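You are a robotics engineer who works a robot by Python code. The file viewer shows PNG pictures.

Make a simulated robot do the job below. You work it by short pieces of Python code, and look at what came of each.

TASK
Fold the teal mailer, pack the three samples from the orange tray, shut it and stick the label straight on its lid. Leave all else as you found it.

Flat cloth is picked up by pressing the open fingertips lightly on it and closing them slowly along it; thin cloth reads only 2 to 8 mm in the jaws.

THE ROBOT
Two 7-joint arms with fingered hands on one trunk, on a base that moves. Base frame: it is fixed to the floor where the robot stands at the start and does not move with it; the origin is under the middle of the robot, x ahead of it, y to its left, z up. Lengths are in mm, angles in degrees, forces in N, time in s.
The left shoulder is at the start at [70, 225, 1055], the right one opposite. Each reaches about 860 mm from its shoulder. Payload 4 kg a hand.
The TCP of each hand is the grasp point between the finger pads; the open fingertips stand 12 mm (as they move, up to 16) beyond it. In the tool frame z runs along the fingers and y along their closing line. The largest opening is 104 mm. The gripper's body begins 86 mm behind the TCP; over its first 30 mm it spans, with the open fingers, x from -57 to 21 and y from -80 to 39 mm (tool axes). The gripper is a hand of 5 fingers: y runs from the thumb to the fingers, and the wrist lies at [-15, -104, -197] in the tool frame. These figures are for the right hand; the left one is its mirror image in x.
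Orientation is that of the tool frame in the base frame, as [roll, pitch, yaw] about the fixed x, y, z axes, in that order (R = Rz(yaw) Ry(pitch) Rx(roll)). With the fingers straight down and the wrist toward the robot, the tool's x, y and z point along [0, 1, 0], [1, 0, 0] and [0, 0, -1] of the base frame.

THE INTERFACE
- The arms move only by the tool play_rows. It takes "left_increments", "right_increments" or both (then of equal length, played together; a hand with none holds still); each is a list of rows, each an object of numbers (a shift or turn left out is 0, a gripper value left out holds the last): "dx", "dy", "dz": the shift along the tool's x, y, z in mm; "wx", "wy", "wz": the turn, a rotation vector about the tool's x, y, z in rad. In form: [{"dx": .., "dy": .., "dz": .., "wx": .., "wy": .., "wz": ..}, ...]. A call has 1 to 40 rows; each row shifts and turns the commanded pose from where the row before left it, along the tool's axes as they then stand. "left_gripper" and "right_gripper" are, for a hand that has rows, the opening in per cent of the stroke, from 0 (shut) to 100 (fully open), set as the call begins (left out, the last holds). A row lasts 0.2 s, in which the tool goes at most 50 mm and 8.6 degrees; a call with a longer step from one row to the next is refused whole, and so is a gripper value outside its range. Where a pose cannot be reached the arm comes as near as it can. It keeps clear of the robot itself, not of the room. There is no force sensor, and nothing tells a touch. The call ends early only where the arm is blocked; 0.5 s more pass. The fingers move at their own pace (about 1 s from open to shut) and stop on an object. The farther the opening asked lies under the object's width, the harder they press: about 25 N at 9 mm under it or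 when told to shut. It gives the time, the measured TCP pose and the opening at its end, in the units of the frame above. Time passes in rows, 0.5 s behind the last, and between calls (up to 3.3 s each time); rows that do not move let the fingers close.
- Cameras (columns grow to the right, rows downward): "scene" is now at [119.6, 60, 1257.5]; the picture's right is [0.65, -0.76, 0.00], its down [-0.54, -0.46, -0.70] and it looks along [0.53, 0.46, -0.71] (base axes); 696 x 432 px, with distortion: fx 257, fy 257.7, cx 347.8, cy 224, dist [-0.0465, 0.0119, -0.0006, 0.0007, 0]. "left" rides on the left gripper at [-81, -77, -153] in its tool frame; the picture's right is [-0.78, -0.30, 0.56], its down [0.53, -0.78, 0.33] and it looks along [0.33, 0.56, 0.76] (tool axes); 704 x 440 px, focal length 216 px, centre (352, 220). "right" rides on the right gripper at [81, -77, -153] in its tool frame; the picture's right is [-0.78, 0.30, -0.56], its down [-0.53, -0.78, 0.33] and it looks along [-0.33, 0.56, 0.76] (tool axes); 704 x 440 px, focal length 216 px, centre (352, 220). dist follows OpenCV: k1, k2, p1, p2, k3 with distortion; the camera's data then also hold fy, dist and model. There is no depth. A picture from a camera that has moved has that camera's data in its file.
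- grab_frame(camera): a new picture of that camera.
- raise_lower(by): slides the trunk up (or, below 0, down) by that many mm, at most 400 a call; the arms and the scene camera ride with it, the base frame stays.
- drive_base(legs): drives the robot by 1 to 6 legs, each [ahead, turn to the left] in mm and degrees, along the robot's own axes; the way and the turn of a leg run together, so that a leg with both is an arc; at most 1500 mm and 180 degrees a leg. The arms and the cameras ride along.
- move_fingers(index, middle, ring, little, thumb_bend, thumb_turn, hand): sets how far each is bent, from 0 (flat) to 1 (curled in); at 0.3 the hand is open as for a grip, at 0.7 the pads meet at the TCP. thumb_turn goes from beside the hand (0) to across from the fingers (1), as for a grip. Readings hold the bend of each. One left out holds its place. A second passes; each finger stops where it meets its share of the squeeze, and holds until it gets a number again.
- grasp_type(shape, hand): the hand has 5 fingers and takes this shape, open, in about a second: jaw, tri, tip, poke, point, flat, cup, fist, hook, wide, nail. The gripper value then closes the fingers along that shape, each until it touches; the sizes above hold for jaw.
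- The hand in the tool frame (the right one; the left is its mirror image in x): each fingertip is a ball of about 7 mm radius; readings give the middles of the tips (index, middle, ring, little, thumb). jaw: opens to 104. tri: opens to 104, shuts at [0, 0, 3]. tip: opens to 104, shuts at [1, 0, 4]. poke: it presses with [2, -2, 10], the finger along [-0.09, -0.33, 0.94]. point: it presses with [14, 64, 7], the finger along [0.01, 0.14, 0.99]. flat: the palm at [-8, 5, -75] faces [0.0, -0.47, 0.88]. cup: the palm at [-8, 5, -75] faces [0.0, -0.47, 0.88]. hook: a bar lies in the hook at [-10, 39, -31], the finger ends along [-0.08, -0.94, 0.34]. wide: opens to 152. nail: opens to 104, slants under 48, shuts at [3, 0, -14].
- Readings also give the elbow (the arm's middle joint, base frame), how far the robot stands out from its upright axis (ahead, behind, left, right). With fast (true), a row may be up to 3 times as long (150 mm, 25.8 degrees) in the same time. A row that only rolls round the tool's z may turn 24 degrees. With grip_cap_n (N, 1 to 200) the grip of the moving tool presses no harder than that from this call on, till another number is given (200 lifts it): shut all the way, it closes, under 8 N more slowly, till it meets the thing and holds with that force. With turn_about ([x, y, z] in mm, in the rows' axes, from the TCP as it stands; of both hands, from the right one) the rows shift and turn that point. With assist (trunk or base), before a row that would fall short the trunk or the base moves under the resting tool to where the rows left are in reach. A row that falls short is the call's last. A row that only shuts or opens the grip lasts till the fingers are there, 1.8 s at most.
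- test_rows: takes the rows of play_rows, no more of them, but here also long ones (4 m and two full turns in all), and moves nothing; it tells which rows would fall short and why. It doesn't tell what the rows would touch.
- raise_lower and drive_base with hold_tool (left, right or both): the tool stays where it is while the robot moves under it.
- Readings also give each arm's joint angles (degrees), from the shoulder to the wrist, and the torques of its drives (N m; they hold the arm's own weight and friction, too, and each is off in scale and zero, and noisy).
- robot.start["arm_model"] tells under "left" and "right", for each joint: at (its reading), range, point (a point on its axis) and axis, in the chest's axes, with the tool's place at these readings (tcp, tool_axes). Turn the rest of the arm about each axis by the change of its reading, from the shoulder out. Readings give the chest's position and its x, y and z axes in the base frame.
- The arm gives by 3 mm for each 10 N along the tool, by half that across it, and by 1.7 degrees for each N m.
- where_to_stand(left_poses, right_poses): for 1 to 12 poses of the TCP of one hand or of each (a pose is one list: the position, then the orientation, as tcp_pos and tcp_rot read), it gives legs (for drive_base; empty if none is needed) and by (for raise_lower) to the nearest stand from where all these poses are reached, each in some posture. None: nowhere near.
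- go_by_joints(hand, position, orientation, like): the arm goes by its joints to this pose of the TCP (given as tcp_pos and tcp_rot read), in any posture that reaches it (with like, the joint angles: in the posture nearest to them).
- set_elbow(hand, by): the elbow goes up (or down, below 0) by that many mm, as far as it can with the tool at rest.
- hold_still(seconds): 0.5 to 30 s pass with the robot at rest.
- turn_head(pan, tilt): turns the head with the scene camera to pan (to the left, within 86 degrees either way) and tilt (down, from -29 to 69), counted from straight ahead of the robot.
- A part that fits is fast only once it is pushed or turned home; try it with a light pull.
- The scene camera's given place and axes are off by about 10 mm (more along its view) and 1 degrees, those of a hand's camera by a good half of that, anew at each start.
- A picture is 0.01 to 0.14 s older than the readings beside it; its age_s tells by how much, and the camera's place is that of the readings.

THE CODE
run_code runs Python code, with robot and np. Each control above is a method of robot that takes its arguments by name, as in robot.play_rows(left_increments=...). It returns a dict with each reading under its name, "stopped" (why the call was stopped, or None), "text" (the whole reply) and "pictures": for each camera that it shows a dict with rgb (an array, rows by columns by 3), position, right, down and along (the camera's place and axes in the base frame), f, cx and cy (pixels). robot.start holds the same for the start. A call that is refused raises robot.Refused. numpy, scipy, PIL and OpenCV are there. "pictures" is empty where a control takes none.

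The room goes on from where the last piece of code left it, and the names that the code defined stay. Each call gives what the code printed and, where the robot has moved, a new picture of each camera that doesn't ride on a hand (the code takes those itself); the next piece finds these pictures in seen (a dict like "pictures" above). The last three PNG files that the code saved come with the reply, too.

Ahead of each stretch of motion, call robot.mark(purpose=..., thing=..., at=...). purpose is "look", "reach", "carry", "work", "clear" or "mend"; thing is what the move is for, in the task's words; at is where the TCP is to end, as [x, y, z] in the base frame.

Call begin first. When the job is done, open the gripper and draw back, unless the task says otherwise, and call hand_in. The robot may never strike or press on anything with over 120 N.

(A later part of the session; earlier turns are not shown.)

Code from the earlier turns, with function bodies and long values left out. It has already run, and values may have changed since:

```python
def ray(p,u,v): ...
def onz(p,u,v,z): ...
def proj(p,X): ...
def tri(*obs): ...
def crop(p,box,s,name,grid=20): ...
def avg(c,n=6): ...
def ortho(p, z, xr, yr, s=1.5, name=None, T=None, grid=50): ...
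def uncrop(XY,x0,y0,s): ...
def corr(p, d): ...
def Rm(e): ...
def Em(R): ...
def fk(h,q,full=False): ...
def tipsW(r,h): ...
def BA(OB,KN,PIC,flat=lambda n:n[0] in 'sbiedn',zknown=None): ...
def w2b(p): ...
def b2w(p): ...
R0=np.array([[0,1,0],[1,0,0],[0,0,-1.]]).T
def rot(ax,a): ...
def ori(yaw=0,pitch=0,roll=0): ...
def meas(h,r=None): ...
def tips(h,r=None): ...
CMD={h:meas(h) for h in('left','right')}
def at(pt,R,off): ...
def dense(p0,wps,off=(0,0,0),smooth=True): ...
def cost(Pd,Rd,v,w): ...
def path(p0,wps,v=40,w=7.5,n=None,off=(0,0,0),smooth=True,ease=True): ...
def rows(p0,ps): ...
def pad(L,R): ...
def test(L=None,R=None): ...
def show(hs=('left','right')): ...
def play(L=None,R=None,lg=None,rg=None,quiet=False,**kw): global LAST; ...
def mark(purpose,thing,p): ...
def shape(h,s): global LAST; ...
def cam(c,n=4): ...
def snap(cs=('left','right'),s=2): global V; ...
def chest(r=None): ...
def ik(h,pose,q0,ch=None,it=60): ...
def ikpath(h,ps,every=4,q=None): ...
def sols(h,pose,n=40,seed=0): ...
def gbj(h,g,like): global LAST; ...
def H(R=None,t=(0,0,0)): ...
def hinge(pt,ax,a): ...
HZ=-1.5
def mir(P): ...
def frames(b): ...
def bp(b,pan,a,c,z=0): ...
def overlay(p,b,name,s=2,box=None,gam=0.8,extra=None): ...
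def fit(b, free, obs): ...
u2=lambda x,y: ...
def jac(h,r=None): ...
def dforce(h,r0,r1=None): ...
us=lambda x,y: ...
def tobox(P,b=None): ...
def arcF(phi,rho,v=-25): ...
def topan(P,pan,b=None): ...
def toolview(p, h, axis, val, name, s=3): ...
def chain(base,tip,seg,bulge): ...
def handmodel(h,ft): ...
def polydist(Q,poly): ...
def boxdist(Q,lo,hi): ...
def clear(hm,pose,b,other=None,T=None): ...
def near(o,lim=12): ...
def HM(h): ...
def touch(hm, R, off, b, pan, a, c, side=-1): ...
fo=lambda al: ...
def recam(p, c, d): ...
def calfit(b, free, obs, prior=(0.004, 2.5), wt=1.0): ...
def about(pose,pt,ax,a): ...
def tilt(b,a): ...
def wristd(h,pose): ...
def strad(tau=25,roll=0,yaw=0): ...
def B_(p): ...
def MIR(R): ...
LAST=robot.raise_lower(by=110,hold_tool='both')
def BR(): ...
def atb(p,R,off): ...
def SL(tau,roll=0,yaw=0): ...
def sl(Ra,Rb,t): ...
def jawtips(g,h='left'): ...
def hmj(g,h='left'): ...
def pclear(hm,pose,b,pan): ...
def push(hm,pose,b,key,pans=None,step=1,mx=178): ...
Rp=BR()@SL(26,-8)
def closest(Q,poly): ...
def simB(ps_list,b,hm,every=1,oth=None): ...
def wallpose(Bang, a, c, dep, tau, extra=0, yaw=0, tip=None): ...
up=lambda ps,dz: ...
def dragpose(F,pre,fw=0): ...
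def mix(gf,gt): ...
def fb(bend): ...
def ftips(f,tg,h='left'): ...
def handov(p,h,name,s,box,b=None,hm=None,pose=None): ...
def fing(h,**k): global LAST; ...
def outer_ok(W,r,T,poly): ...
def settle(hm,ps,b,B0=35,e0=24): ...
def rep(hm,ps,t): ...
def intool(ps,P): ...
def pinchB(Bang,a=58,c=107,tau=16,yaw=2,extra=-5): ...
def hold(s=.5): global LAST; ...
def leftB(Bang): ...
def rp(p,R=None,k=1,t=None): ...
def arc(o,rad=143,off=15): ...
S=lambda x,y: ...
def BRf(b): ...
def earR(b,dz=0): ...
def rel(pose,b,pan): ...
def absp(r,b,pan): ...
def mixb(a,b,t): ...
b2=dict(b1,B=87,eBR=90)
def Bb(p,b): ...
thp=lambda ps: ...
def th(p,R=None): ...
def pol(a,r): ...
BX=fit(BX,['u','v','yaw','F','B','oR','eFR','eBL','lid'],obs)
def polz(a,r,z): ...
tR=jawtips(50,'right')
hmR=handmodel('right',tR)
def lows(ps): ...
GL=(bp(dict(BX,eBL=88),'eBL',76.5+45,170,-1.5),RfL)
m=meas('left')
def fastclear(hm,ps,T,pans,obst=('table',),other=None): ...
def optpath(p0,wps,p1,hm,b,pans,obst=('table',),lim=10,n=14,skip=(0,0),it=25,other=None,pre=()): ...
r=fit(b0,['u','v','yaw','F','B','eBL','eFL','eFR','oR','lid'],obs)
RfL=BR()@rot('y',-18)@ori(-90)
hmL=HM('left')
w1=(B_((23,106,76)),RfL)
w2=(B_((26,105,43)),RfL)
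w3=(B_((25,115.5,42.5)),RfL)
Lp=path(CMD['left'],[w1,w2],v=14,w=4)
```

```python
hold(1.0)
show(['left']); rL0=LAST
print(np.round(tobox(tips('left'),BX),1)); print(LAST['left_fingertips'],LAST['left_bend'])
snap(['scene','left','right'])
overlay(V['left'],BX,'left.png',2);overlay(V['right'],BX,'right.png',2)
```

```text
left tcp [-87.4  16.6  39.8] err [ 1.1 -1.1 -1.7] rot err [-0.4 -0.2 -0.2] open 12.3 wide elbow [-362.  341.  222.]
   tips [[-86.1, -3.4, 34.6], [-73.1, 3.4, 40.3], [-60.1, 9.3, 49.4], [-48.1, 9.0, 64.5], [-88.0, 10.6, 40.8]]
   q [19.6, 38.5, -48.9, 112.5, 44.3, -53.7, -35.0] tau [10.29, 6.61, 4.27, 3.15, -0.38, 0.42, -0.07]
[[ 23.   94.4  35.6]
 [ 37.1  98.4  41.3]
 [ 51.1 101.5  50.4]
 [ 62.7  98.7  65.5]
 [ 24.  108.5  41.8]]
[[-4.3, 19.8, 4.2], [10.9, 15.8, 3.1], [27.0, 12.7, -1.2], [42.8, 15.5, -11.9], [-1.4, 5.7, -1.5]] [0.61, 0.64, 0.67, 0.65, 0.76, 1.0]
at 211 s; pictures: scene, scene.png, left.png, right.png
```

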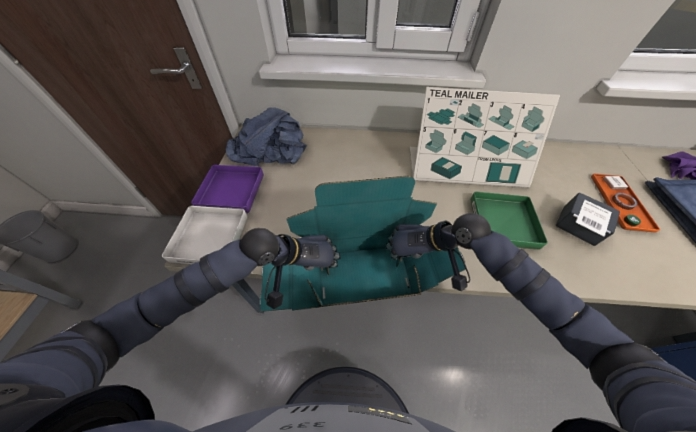

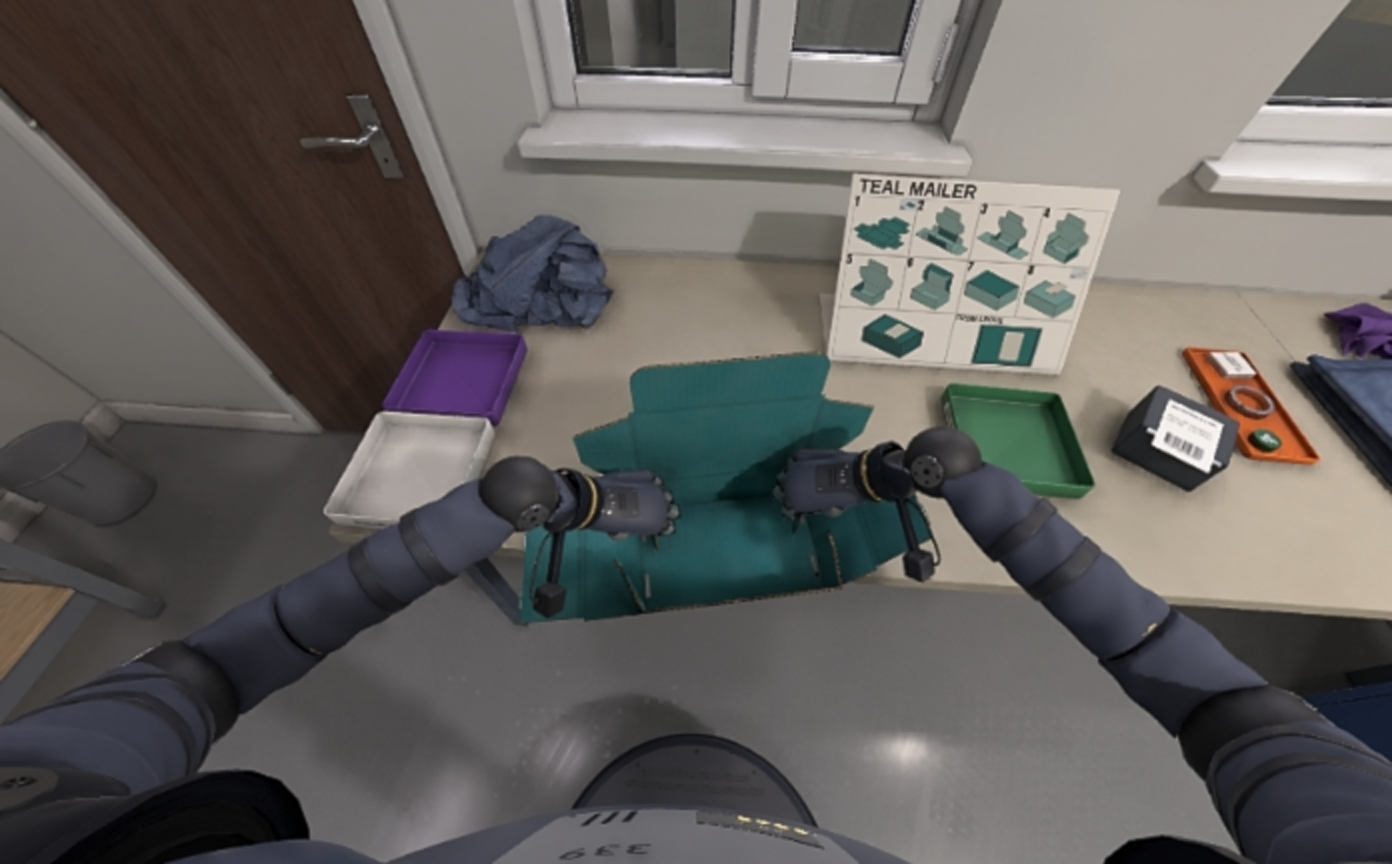

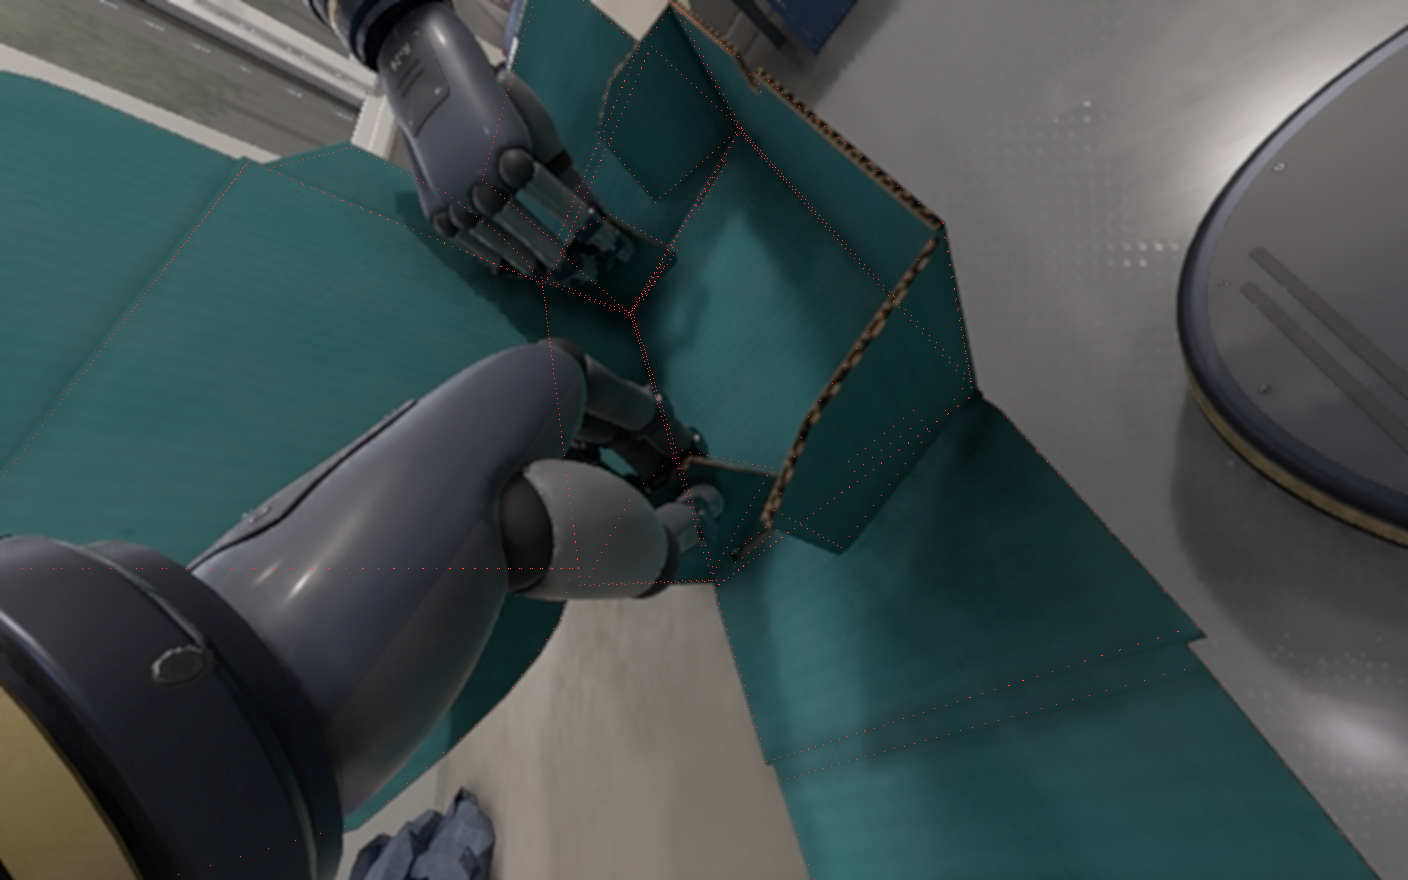

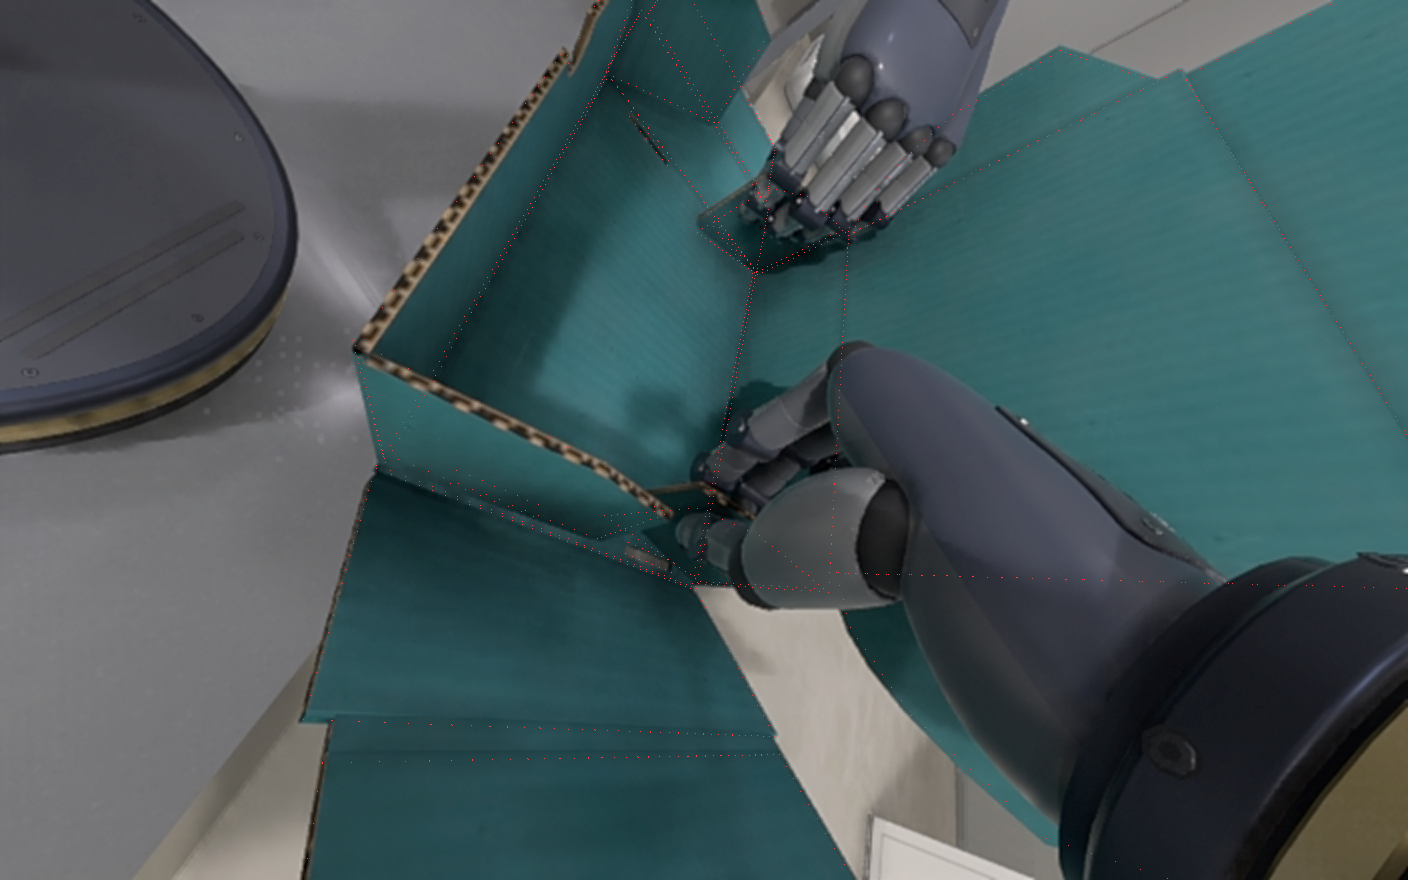

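```python
RY=BR()@ori(90)
BX['eBL']=105
hinge=bp(BX,'B',115,117)
Lq=[about(CMD['left'],hinge,np.array([0,0,1.]),-a) for a in (3,8,13,15)]
print([np.round(tobox(p[0],BX),1) for p in Lq])
b2=dict(BX); b2['eBL']=90
print(near(clear(HM('left'),Lq[-1],b2),20))
test(L=Lq)
mR=meas('right'); R0=(mR[0],CMD['right'][1])
b3=dict(b2); b3['B']=89; b3['eBR']=88
wl=(R0[0]-R0[1][:,2]*55,R0[1])
wps=[wl,rp((5,-150,135)),rp((0,-205,143)),rp((0,-256,134)),rp((0,-262,104))]
Rp=path(R0,wps,v=35,w=6)
for p in Rp: print(np.round(tobox(p[0],BX),1), near(clear(hmR,p,b3),15))
test(R=[R0]+Rp)
print(np.round(tR,1)); print(arc(55),arc(70),arc(85))
```

```text
Traceback (most recent call last):
  File "code127", line 5, in <module>
    Lq=[about(CMD['left'],hinge,np.array([0,0,1.]),-a) for a in (3,8,13,15)]
        ~~~~~^^^^^^^^^^^^^^^^^^^^^^^^^^^^^^^^^^^^^^^^^
  File "code39", line 3, in about
    T=hinge(pt,ax,a);return (T[:3,:3]@pose[0]+T[:3,3],T[:3,:3]@pose[1])
TypeError: 'numpy.ndarray' object is not callable
at 211 s; pictures: none, as the robot has not moved
```

```python
import dis, io, types
HP=hinge.copy()
users=[k for k,v in list(globals().items()) if isinstance(v,types.FunctionType) and 'hinge' in v.__code__.co_names]
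print(users)
s=io.StringIO(); dis.dis(frames,file=s); 
print('\n'.join(l for l in s.getvalue().split('\n') if any(t in l for t in ['LOAD','CALL','BINARY','STORE','BUILD','UNPACK']))[:6000])
```

```text
['frames', 'about']
 24           LOAD_CONST               1 ('base')
              LOAD_GLOBAL              1 (H + NULL)
              LOAD_GLOBAL              3 (rot + NULL)
              LOAD_CONST               2 ('z')
              LOAD_FAST                0 (b)
              LOAD_CONST               3 ('yaw')
              BINARY_SUBSCR
              CALL                     2
              LOAD_GLOBAL              3 (rot + NULL)
              LOAD_CONST               4 ('y')
              LOAD_FAST                0 (b)
              LOAD_CONST               5 ('pitch')
              BINARY_SUBSCR
              CALL                     2
              BINARY_OP                4 (@)
              LOAD_GLOBAL              3 (rot + NULL)
              LOAD_CONST               6 ('x')
              LOAD_FAST                0 (b)
              LOAD_CONST               7 ('roll')
              BINARY_SUBSCR
              CALL                     2
              BINARY_OP                4 (@)
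              LOAD_FAST                0 (b)
              LOAD_CONST               8 ('u')
              BINARY_SUBSCR
              LOAD_FAST                0 (b)
              LOAD_CONST               9 ('v')
              BINARY_SUBSCR
              LOAD_FAST                0 (b)
              LOAD_CONST               2 ('z')
              BINARY_SUBSCR
              BUILD_TUPLE              3
              CALL                     2
              BUILD_MAP                1
              STORE_FAST               1 (T)
 25           LOAD_GLOBAL              4 (PAN)
              LOAD_ATTR                7 (items + NULL|self)
              CALL                     0
              UNPACK_SEQUENCE          2
              STORE_FAST               2 (k)
              UNPACK_SEQUENCE          4
              STORE_FAST_STORE_FAST   52 (par, pt)
              STORE_FAST_STORE_FAST   86 (ax, _)
 26           LOAD_FAST                3 (par)
      L2:     LOAD_FAST_LOAD_FAST     19 (T, par)
              BINARY_SUBSCR
              LOAD_GLOBAL              9 (hinge + NULL)
              BUILD_LIST               0
              LOAD_FAST                4 (pt)
              LOAD_GLOBAL             10 (HZ)
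              CALL_INTRINSIC_1         6 (INTRINSIC_LIST_TO_TUPLE)
              LOAD_FAST_LOAD_FAST     80 (ax, b)
              LOAD_FAST                2 (k)
              BINARY_SUBSCR
              CALL                     3
              BINARY_OP                4 (@)
              LOAD_FAST_LOAD_FAST     18 (T, k)
              STORE_SUBSCR
 27           LOAD_FAST                1 (T)
at 211 s; pictures: none, as the robot has not moved
```

```python
from scipy.spatial.transform import Rotation as _Rot
def hinge(pt,ax,a):
    ax=np.array(ax,float); ax=ax/np.linalg.norm(ax); pt=np.array(pt,float)
    R=_Rot.from_rotvec(ax*np.radians(a)).as_matrix()
    T=np.eye(4); T[:3,:3]=R; T[:3,3]=pt-R@pt; return T
bt=dict(BX); bt['eBL']=111.9
print('HZ',HZ,np.round(tobox(bp(bt,'eBL',147,166),bt),1),'expect [30.6 97.3 68.4]')
Lq=[about(CMD['left'],HP,np.array([0,0,1.]),-a) for a in (3,8,13,15)]
print([np.round(tobox(p[0],BX),1) for p in Lq])
b2=dict(BX); b2['eBL']=90
print(near(clear(HM('left'),Lq[-1],b2),20))
test(L=Lq)
mR=meas('right'); R0=(mR[0],CMD['right'][1])
b3=dict(b2); b3['B']=89; b3['eBR']=88
wl=(R0[0]-R0[1][:,2]*55,R0[1])
wps=[wl,rp((5,-150,135)),rp((0,-205,143)),rp((0,-256,134)),rp((0,-262,104))]
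Rp=path(R0,wps,v=35,w=6)
for p in Rp: print(np.round(tobox(p[0],BX),1), near(clear(hmR,p,b3),15))
test(R=[R0]+Rp)
print(np.round(tR,1)); print(arc(55),arc(70),arc(85))
```

```text
HZ -1.5 [30.6 97.3 68.4] expect [30.6 97.3 68.4]
[array([ 25. , 118.1,  42.5]), array([ 25.3, 122.4,  42.5]), array([ 25.9, 126.7,  42.5]), array([ 26.3, 128.4,  42.5])]
{'B': (9.0, 'littleT'), 'lid': (10.6, 'littleT'), 'eBL': (-2.7, 'thumbT'), 'dL': (12.6, 'littleT')}
4 rows: every row is in reach
left fingertips at the last pose, as now bent (base frame): [[485.0, 358.0, 821.0], [498.0, 366.0, 827.0], [511.0, 372.0, 835.0], [523.0, 373.0, 851.0], [482.0, 372.0, 827.0]]
[  20.4 -101.9   61.4] {'B': (13.4, 'littleT'), 'lid': (7.8, 'littleT'), 'eBR': (7.3, 'thumbT')}
[  10.8 -100.4   91.3] {}
[   8.8 -107.9  108.7] {}
[   4.5 -129.5  121.7] {}
[  -1.  -157.3  132.1] {}
[  -6.1 -183.6  139.1] {'iR': (13.2, 'thumbT')}
[  -9.6 -214.4  145.1] {}
[ -11.3 -245.8  146.8] {}
[ -11.2 -277.1  142.8] {}
[ -11.  -294.4  120.6] {}
[ -11.  -295.3  108. ] {'iR': (13.6, 'middle2')}
12 rows: every row is in reach
right fingertips at the last pose, as now bent (base frame): [[644.0, -12.0, 889.0], [662.0, -4.0, 890.0], [677.0, 3.0, 893.0], [690.0, 9.0, 906.0], [656.0, -20.0, 890.0]]
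[[  6.   33.    3.5]
 [-11.   33.2   4. ]
 [-27.5  34.    0. ]
 [-42.5  33.5 -15.5]
 [  0.  -34.    3. ]]
(array([ -48.81595648, -345.00666915,  110.03509579]), array([[-0.97850899, -0.20620419,  0.        ],
       [-0.20620419,  0.97850899,  0.        ],
       [ 0.        ,  0.        , -1.        ]])) (array([ -55.27106329, -314.37499211,  130.74574262]), array([[-0.97850899, -0.20620419,  0.        ],
       [-0.20620419,  0.97850899,  0.        ],
       [ 0.        ,  0.        , -1.        ]])) (array([ -62.61153599, -279.54195282,  142.64850569]), array([[-0.97850899, -0.20620419,  0.        ],
       [-0.20620419,  0.97850899,  0.        ],
       [ 0.        ,  0.        , -1.        ]]))
at 211 s; pictures: scene
```

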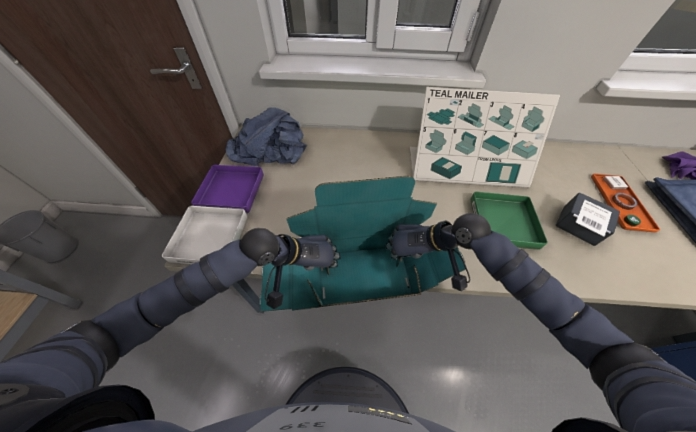

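```python
mark('work','teal mailer, back left ear',Lq[-1][0])
Rr=[CMD['right']]*4+[R0]
play(L=Lq+[Lq[-1]],R=Rr,quiet=True)
print(np.round(tobox(tips('left'),BX),1))
mark('reach','teal mailer, right side flap',Rp[-1][0])
play(R=[R0,R0]+Rp,rg=50,quiet=True)
show()
print(np.round(tobox(tips('left'),BX),1))
snap(['scene','left','right'])
BX.update(eBL=90,eBR=88,B=89)
overlay(V['left'],BX,'left.png',2);overlay(V['right'],BX,'right.png',2);overlay(V['scene'],BX,'scene.png',4,(210,80,480,320))
```

```text
[[ 18.1 109.6  35.7]
 [ 35.3 110.5  42.6]
 [ 49.5 109.3  50.6]
 [ 59.  103.4  66.2]
 [ 25.2 122.1  42.1]]
left tcp [-88.8  30.4  40.7] err [ 1.1 -0.2 -0.8] rot err [-0.1 -0.1  0.1] open 10.4 wide elbow [-347.  361.  243.]
   tips [[-93.4, 11.4, 34.8], [-77.8, 14.9, 40.8], [-64.2, 17.5, 48.9], [-53.7, 14.3, 66.0], [-90.3, 24.5, 41.9]]
   q [25.3, 42.7, -52.1, 108.5, 63.3, -52.8, -56.4] tau [10.36, 5.93, 3.67, 2.33, -0.14, 0.46, -0.02]
right tcp [ -39.3 -392.6  107.1] err [-0.4 -1.   0.1] rot err [0.2 0.1 0.1] open 51.7 jaw elbow [-307. -551.  304.]
   tips [[-53.6, -361.1, 102.7], [-35.4, -358.6, 104.2], [-20.3, -355.0, 107.1], [-4.6, -349.8, 120.2], [-32.2, -426.0, 104.3]]
   q [35.6, 51.5, -34.6, 80.8, 95.8, -90.4, -87.1] tau [11.45, 8.27, 5.8, 2.99, 0.61, 0.19, 0.16]
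[[ 18.8 110.4  35.8]
 [ 34.8 110.6  41.8]
 [ 48.7 110.3  49.9]
 [ 58.4 105.1  67. ]
 [ 24.6 122.6  42.9]]
at 216 s; pictures: scene, left.png, right.png, scene.png
```

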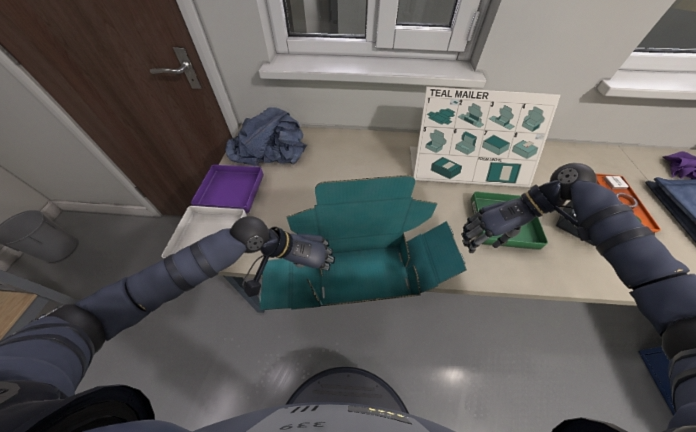

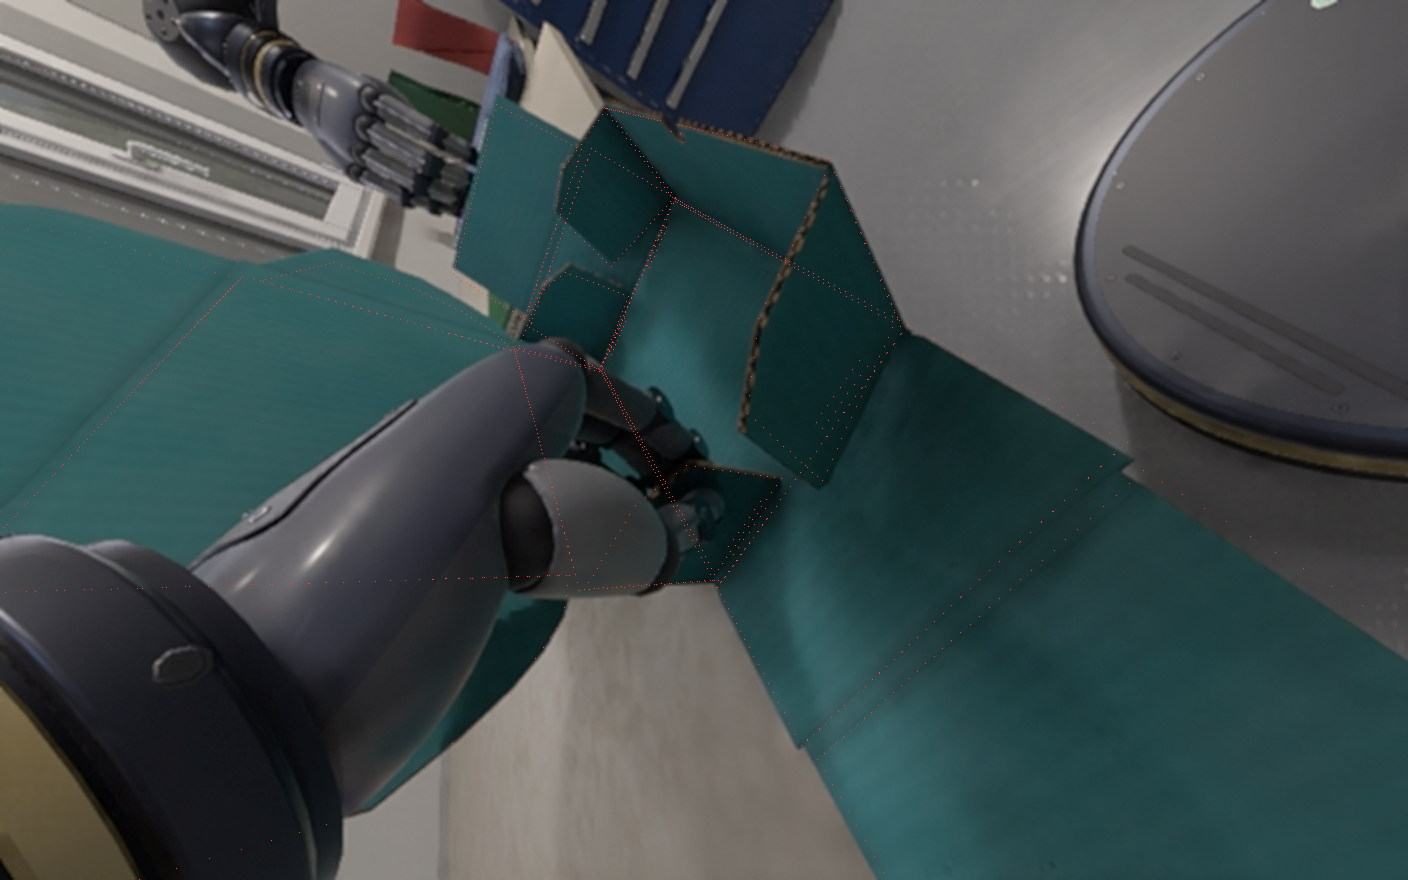

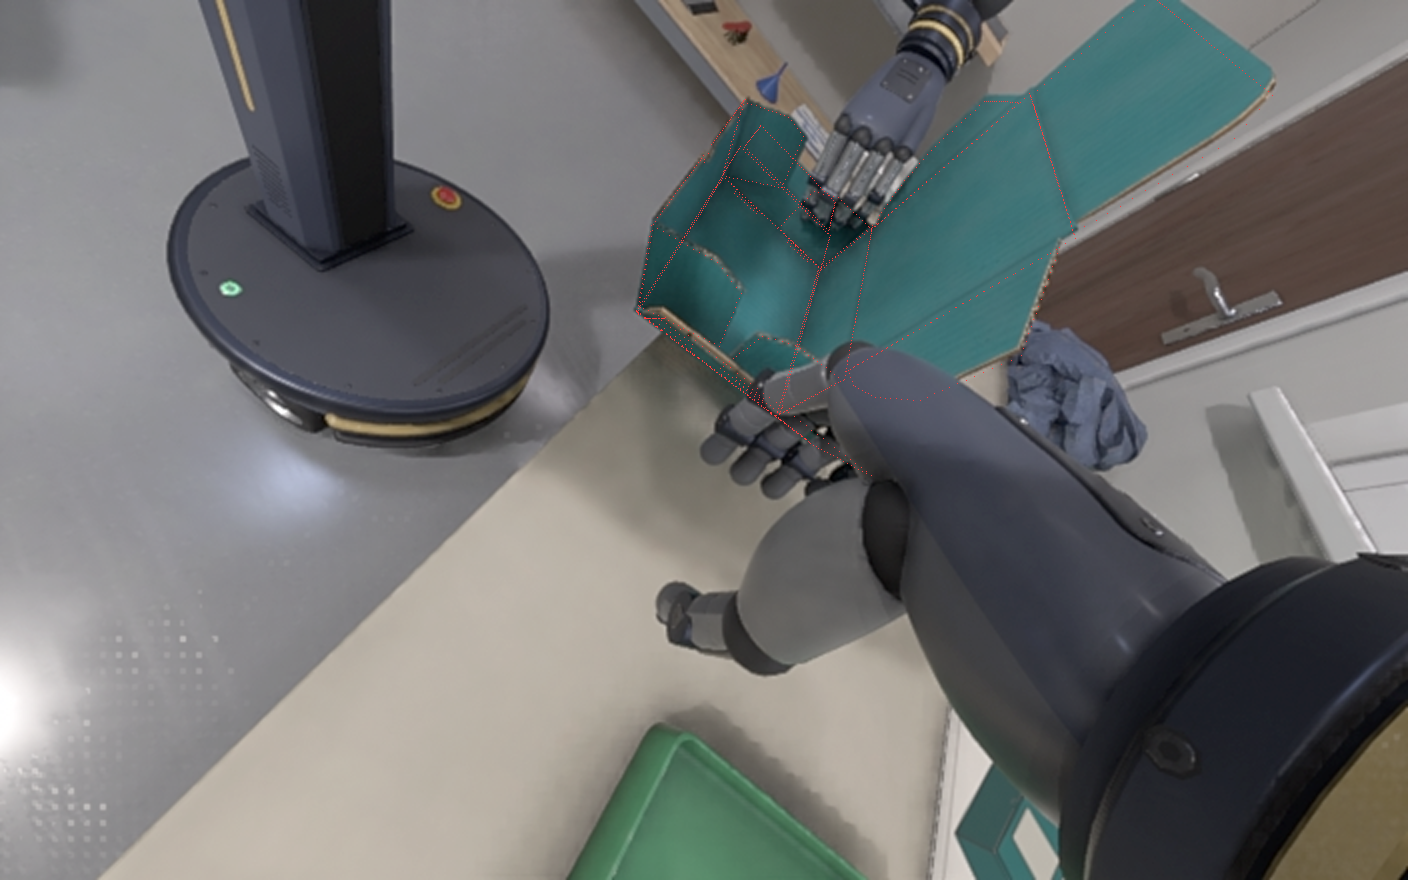

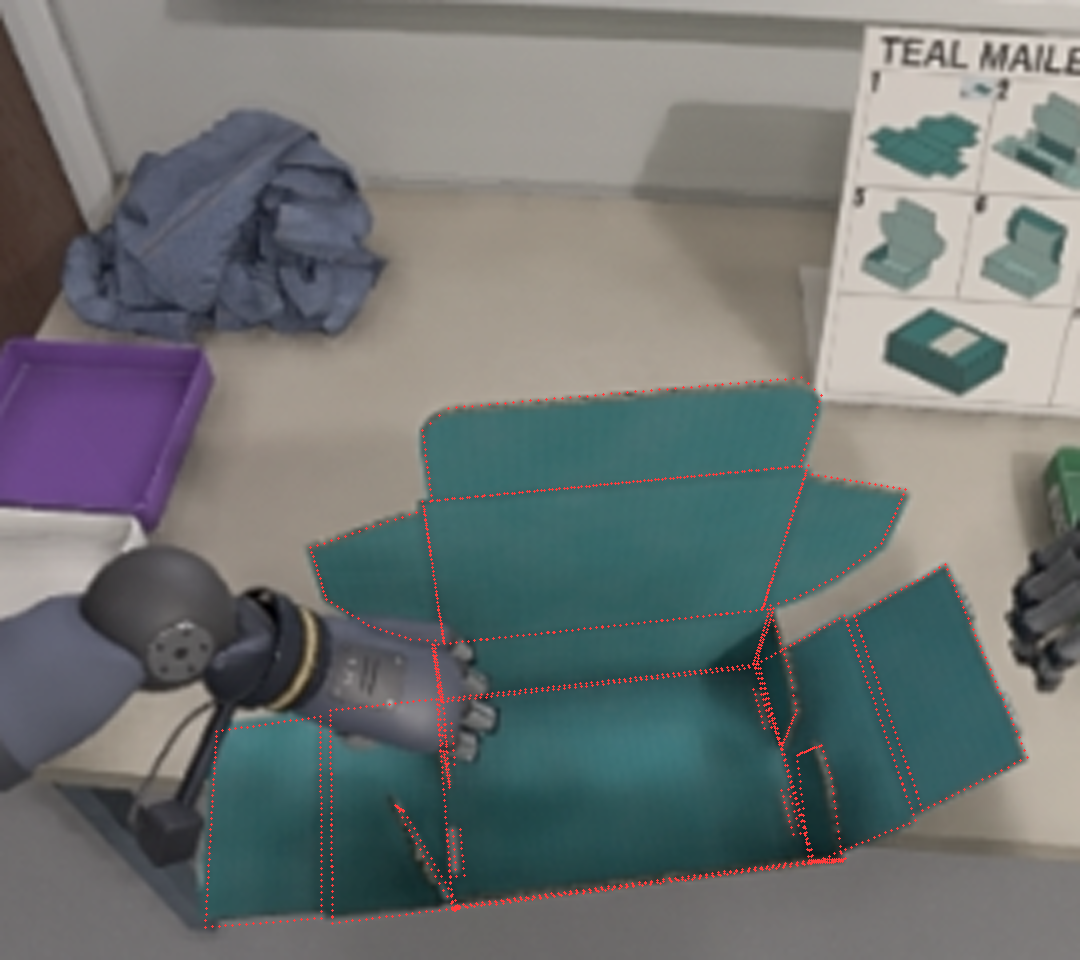

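```python
hmR=HM('right'); tR=np.array(LAST['right_fingertips'])
print(tR)
b=dict(BX); b['B']=88.5
W1=[arc(55),arc(70),arc(85),rp((0,-134,146))]
P1=path(CMD['right'],W1,v=20,w=6)
for p in P1:
    bb=push(hmR,p,b,'oR',pans=['oR','sR','iR'])
    print(np.round(tobox(p[0]+p[1]@tR[1],BX),1), bb if not isinstance(bb,dict) else bb['oR'])
    if isinstance(bb,dict): b=bb
for k in hmR if isinstance(hmR,dict) else []: print(k,hmR[k])
print(type(hmR)); print(hmR[:3] if not isinstance(hmR,dict) else '')
```

```text
01],
       [ 1.80162581e+00, -3.22363566e+01, -8.95311570e+01],
       [ 1.70243871e+00, -3.38545349e+01, -8.47967356e+01],
       [ 1.60325161e+00, -3.54727133e+01, -8.00623141e+01],
       [ 1.50406452e+00, -3.70908916e+01, -7.53278926e+01],
       [ 1.50406452e+00, -3.70908916e+01, -7.53278926e+01],
       [ 1.40487742e+00, -3.87090699e+01, -7.05934711e+01],
       [ 1.30569032e+00, -4.03272482e+01, -6.58590496e+01],
       [ 1.20650323e+00, -4.19454265e+01, -6.11246282e+01],
       [ 1.10731613e+00, -4.35636048e+01, -5.63902067e+01],
       [ 1.00812903e+00, -4.51817832e+01, -5.16557852e+01],
       [ 1.00812903e+00, -4.51817832e+01, -5.16557852e+01],
       [ 8.95629247e-01, -4.47265939e+01, -4.61710536e+01],
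       [ 7.83129460e-01, -4.42714046e+01, -4.06863220e+01],
       [ 6.70629673e-01, -4.38162153e+01, -3.52015905e+01],
       [ 5.58129885e-01, -4.33610260e+01, -2.97168589e+01],
       [ 4.45630098e-01, -4.29058367e+01, -2.42321273e+01],
       [ 3.33130311e-01, -4.24506474e+01, -1.87473958e+01],
       [ 3.33130311e-01, -4.24506474e+01, -1.87473958e+01],
       [ 2.24847733e-01, -4.03629855e+01, -1.33855468e+01],
       [ 1.16565155e-01, -3.82753237e+01, -8.02369788e+00],
       [ 8.28257764e-03, -3.61876618e+01, -2.66184894e+00],
       [-1.00000000e-01, -3.41000000e+01,  2.70000000e+00],
       [-1.50000000e+01, -5.50000000e+01, -1.43000000e+02],
       [-1.50000000e+01, -5.84000000e+01, -1.46733333e+02],
       [-1.50000000e+01, -6.18000000e+01, -1.50466667e+02],
       [-1.50000000e+01, -6.52000000e+01, -1.54200000e+02],
       [-1.50000000e+01, -6.86000000e+01, -1.57933333e+02],
       [-1.50000000e+01, -7.20000000e+01, -1.61666667e+02],
       [-1.50000000e+01, -7.54000000e+01, -1.65400000e+02],
       [-1.50000000e+01, -7.88000000e+01, -1.69133333e+02],
       [-1.50000000e+01, -8.22000000e+01, -1.72866667e+02],
       [-1.50000000e+01, -8.56000000e+01, -1.76600000e+02],
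       [-1.50000000e+01, -8.90000000e+01, -1.80333333e+02],
       [-1.50000000e+01, -9.24000000e+01, -1.84066667e+02],
       [-1.50000000e+01, -9.58000000e+01, -1.87800000e+02],
       [-1.50000000e+01, -9.92000000e+01, -1.91533333e+02],
       [-1.50000000e+01, -1.02600000e+02, -1.95266667e+02],
       [-1.50000000e+01, -1.06000000e+02, -1.99000000e+02],
       [ 1.00000000e+01, -8.00000000e+01, -1.65000000e+02],
       [ 1.50000000e+01, -8.00000000e+01, -1.65000000e+02],
       [ 2.00000000e+01, -8.00000000e+01, -1.65000000e+02],
       [ 2.50000000e+01, -8.00000000e+01, -1.65000000e+02],
       [ 3.00000000e+01, -8.00000000e+01, -1.65000000e+02],
       [ 3.50000000e+01, -8.00000000e+01, -1.65000000e+02],
       [ 4.00000000e+01, -8.00000000e+01, -1.65000000e+02],
       [ 4.50000000e+01, -8.00000000e+01, -1.65000000e+02],
       [ 5.00000000e+01, -8.00000000e+01, -1.65000000e+02],
       [ 5.50000000e+01, -8.00000000e+01, -1.65000000e+02],
       [ 6.00000000e+01, -8.00000000e+01, -1.65000000e+02],
       [ 6.50000000e+01, -8.00000000e+01, -1.65000000e+02],
       [ 7.00000000e+01, -8.00000000e+01, -1.65000000e+02],
       [ 8.00000000e+01, -7.90000000e+01, -1.58000000e+02],
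       [ 8.20000000e+01, -8.20000000e+01, -1.63000000e+02],
       [ 8.40000000e+01, -8.50000000e+01, -1.68000000e+02]]), array([ 9.5       ,  9.4375    ,  9.375     ,  9.3125    ,  9.25      ,
        9.1875    ,  9.125     ,  9.0625    ,  9.        ,  9.        ,
        8.75      ,  8.5       ,  8.25      ,  8.        ,  7.5       ,
        7.33333333,  7.16666667,  7.        , 12.        , 12.2       ,
       12.4       , 12.6       , 12.8       , 13.        , 13.2       ,
       13.4       , 13.6       , 13.8       , 14.        , 14.2       ,
       14.4       , 14.6       , 14.8       , 15.        ,  9.5       ,
        9.44444444,  9.38888889,  9.33333333,  9.27777778,  9.22222222,
        9.16666667,  9.11111111,  9.05555556,  9.        ,  9.        ,
        8.8       ,  8.6       ,  8.4       ,  8.2       ,  8.        ,
        7.5       ,  7.33333333,  7.16666667,  7.        , 12.        ,
       12.2       , 12.4       , 12.6       , 12.8       , 13.        ,
       13.2       , 13.4       , 13.6       , 13.8       , 14.        ,
       14.2       , 14.4       , 14.6       , 14.8       , 15.        ,
        9.5       ,  9.4375    ,  9.375     ,  9.3125    ,  9.25      ,
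        9.1875    ,  9.125     ,  9.0625    ,  9.        ,  9.        ,
        8.8       ,  8.6       ,  8.4       ,  8.2       ,  8.        ,
        7.5       ,  7.33333333,  7.16666667,  7.        , 12.        ,
       12.2       , 12.4       , 12.6       , 12.8       , 13.        ,
       13.2       , 13.4       , 13.6       , 13.8       , 14.        ,
       14.2       , 14.4       , 14.6       , 14.8       , 15.        ,
        9.5       ,  9.42857143,  9.35714286,  9.28571429,  9.21428571,
        9.14285714,  9.07142857,  9.        ,  9.        ,  8.75      ,
        8.5       ,  8.25      ,  8.        ,  7.5       ,  7.33333333,
        7.16666667,  7.        , 12.        , 12.21428571, 12.42857143,
       12.64285714, 12.85714286, 13.07142857, 13.28571429, 13.5       ,
       13.71428571, 13.92857143, 14.14285714, 14.35714286, 14.57142857,
       14.78571429, 15.        , 11.        , 11.8       , 12.6       ,
       13.4       , 14.2       , 15.        , 15.        , 14.        ,
       13.        , 12.        , 11.        , 10.        , 10.        ,
        9.83333333,  9.66666667,  9.5       ,  9.33333333,  9.16666667,
        9.        ,  8.5       ,  8.25      ,  8.        ,  7.75      ,
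        7.5       , 32.        , 32.46666667, 32.93333333, 33.4       ,
       33.86666667, 34.33333333, 34.8       , 35.26666667, 35.73333333,
       36.2       , 36.66666667, 37.13333333, 37.6       , 38.06666667,
       38.53333333, 39.        ,  8.        ,  8.        ,  8.        ,
        8.        ,  8.        ,  8.        ,  8.        ,  8.        ,
        8.        ,  8.        ,  8.        ,  8.        ,  8.        ,
       20.        , 20.        , 20.        ]), array(['index1', 'index1', 'index1', 'index1', 'index1', 'index1',
       'index1', 'index1', 'index1', 'index2', 'index2', 'index2',
       'index2', 'index2', 'index3', 'index3', 'index3', 'indexT', 'palm',
       'palm', 'palm', 'palm', 'palm', 'palm', 'palm', 'palm', 'palm',
       'palm', 'palm', 'palm', 'palm', 'palm', 'palm', 'palm', 'middle1',
       'middle1', 'middle1', 'middle1', 'middle1', 'middle1', 'middle1',
       'middle1', 'middle1', 'middle1', 'middle2', 'middle2', 'middle2',
       'middle2', 'middle2', 'middle2', 'middle3', 'middle3', 'middle3',
       'middleT', 'palm', 'palm', 'palm', 'palm', 'palm', 'palm', 'palm',
       'palm', 'palm', 'palm', 'palm', 'palm', 'palm', 'palm', 'palm',
       'palm', 'ring1', 'ring1', 'ring1', 'ring1', 'ring1', 'ring1',
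       'ring1', 'ring1', 'ring1', 'ring2', 'ring2', 'ring2', 'ring2',
       'ring2', 'ring2', 'ring3', 'ring3', 'ring3', 'ringT', 'palm',
       'palm', 'palm', 'palm', 'palm', 'palm', 'palm', 'palm', 'palm',
       'palm', 'palm', 'palm', 'palm', 'palm', 'palm', 'palm', 'little1',
       'little1', 'little1', 'little1', 'little1', 'little1', 'little1',
       'little1', 'little2', 'little2', 'little2', 'little2', 'little2',
       'little3', 'little3', 'little3', 'littleT', 'palm', 'palm', 'palm',
       'palm', 'palm', 'palm', 'palm', 'palm', 'palm', 'palm', 'palm',
       'palm', 'palm', 'palm', 'palm', 'thumb1', 'thumb1', 'thumb1',
       'thumb1', 'thumb1', 'thumb1', 'thumb1', 'thumb1', 'thumb1',
       'thumb1', 'thumb1', 'thumb1', 'thumb2', 'thumb2', 'thumb2',
       'thumb2', 'thumb2', 'thumb2', 'thumb2', 'thumb3', 'thumb3',
       'thumb3', 'thumb3', 'thumbT', 'wrist', 'wrist', 'wrist', 'wrist',
       'wrist', 'wrist', 'wrist', 'wrist', 'wrist', 'wrist', 'wrist',
       'wrist', 'wrist', 'wrist', 'wrist', 'wrist', 'cam', 'cam', 'cam',
       'cam', 'cam', 'cam', 'cam', 'cam', 'cam', 'cam', 'cam', 'cam',
       'cam', 'cam', 'cam', 'cam'], dtype='<U7'))
at 216 s; pictures: none, as the robot has not moved
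```

```python
b=dict(BX); b['B']=88.5
for p in P1:
    bb=push(hmR,p,b,'oR',pans=['oR','sR','iR'])
    print(np.round(tobox(p[0]+p[1]@tR[1],BX),1), bb if not isinstance(bb,dict) else bb['oR'])
    if isinstance(bb,dict): b=bb
    else: b['oR']=bb if np.isscalar(bb) else bb[0]
m=np.isin(hmR[2],['middle1','middle2','middle3','middleT']); print(np.round(hmR[0][m][::2],0).tolist())
```

```text
[  -0.  -250.8  105.1] ({'u': -89.1, 'v': -100.5, 'yaw': 11.9, 'z': -1, 'pitch': 0, 'roll': 0, 'F': 70.6, 'B': 88.5, 'lid': 1.4, 'tuck': 0, 'eFL': 64.7, 'eBL': 90, 'dL': 0, 'oL': 0, 'sL': 0, 'iL': 0, 'eFR': 85.9, 'eBR': 88, 'dR': 0, 'oR': 45.4, 'sR': 2, 'iR': 3}, None)
Traceback (most recent call last):
  File "code132", line 4, in <module>
    bb=push(hmR,p,b,'oR',pans=['oR','sR','iR'])
  File "code68", line 13, in push
    while b[key]<mx:
          ^^^^^^^^^
TypeError: '<' not supported between instances of 'dict' and 'int'
at 216 s; pictures: none, as the robot has not moved
```

```python
b=dict(BX); b['B']=88.5
for p in P1:
    b,w=push(hmR,p,b,'oR',pans=['oR','sR','iR'])
    print(np.round(tobox(p[0]+p[1]@tR[1],BX),1), b['oR'],w, near(clear(hmR,p,b),10))
m=np.isin(hmR[2],['middle1','middle2','middle3','middleT']); print(np.round(hmR[0][m][::2],0).tolist())
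```

```text
[  -0.  -250.8  105.1] 45.4 None {'iR': (2.5, 'middle2')}
[  -0.  -231.   105.8] 56.4 ('iR', 'middle2', array([   0., -286.,   -7.])) {'iR': (1.4, 'middle2')}
[  -0.  -211.3  107.6] 65.4 ('iR', 'middle1', array([   0., -286.,   -7.])) {'iR': (0.8, 'middle1')}
[  -0.  -195.2  118.9] 70.4 ('iR', 'middle2', array([   0., -281.,   -9.])) {'iR': (0.1, 'middle2')}
[  -0.  -178.6  129.6] 76.4 ('iR', 'middle2', array([   0., -281.,  -10.])) {'iR': (1.6, 'middle2')}
[  -0.  -159.7  135.5] 82.4 ('iR', 'middle2', array([   0., -283.,   -7.])) {'iR': (0.1, 'middle2')}
[  -0.  -141.1  142.4] 88.4 ('iR', 'middle2', array([   0., -277.,   -9.])) {'iR': (0.2, 'middle2')}
[  -0. -134.  146.] 91.4 ('iR', 'middle2', array([   0., -281.,  -10.])) {'iR': (2.3, 'middle2')}
[[-12.0, 34.0, -81.0], [-12.0, 38.0, -72.0], [-12.0, 43.0, -62.0], [-12.0, 47.0, -53.0], [-12.0, 52.0, -43.0], [-11.0, 54.0, -38.0], [-11.0, 51.0, -27.0], [-11.0, 47.0, -16.0], [-11.0, 46.0, -11.0], [-11.0, 37.0, -2.0]]
at 216 s; pictures: none, as the robot has not moved
```

```python
W1=[arc(55),arc(70),arc(85),rp((0,-135,146))]
P1=path(CMD['right'],W1,v=20,w=6)
mark('work','teal mailer, right side wall',P1[-1][0])
rR0=LAST
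play(R=P1,quiet=True); show()
BX.update(oR=90,B=88.5,eFR=90,eBR=90)
snap(['scene','left','right'])
overlay(V['left'],BX,'left.png',2);overlay(V['right'],BX,'right.png',2);overlay(V['scene'],BX,'scene.png',4,(210,80,480,320))
```

```text
left tcp [-88.6  30.2  40.9] err [ 1.2 -0.3 -0.6] rot err [-0.1 -0.2  0.1] open 10.4 wide elbow [-347.  361.  243.]
   tips [[-93.2, 11.2, 35.0], [-77.6, 14.7, 41.0], [-64.1, 17.3, 49.1], [-53.5, 14.2, 66.3], [-90.1, 24.4, 42.1]]
   q [25.4, 42.6, -52.1, 108.5, 63.3, -52.8, -56.4] tau [9.77, 5.94, 3.56, 2.2, -0.08, 0.44, -0.01]
right tcp [ -64.5 -268.3  148.9] err [ 0.8 -1.6  0.9] rot err [-0.  -0.   0.1] open 51.5 jaw elbow [-286. -526.  288.]
   tips [[-78.8, -236.8, 144.4], [-61.3, -234.2, 144.7], [-45.4, -230.6, 148.8], [-29.8, -225.4, 162.0], [-57.3, -301.6, 146.2]]
   q [37.2, 45.3, -37.6, 99.4, 90.7, -87.3, -64.1] tau [11.37, 6.0, 6.38, 3.75, 0.96, 0.55, 0.06]
at 218 s; pictures: scene, left.png, right.png, scene.png
```

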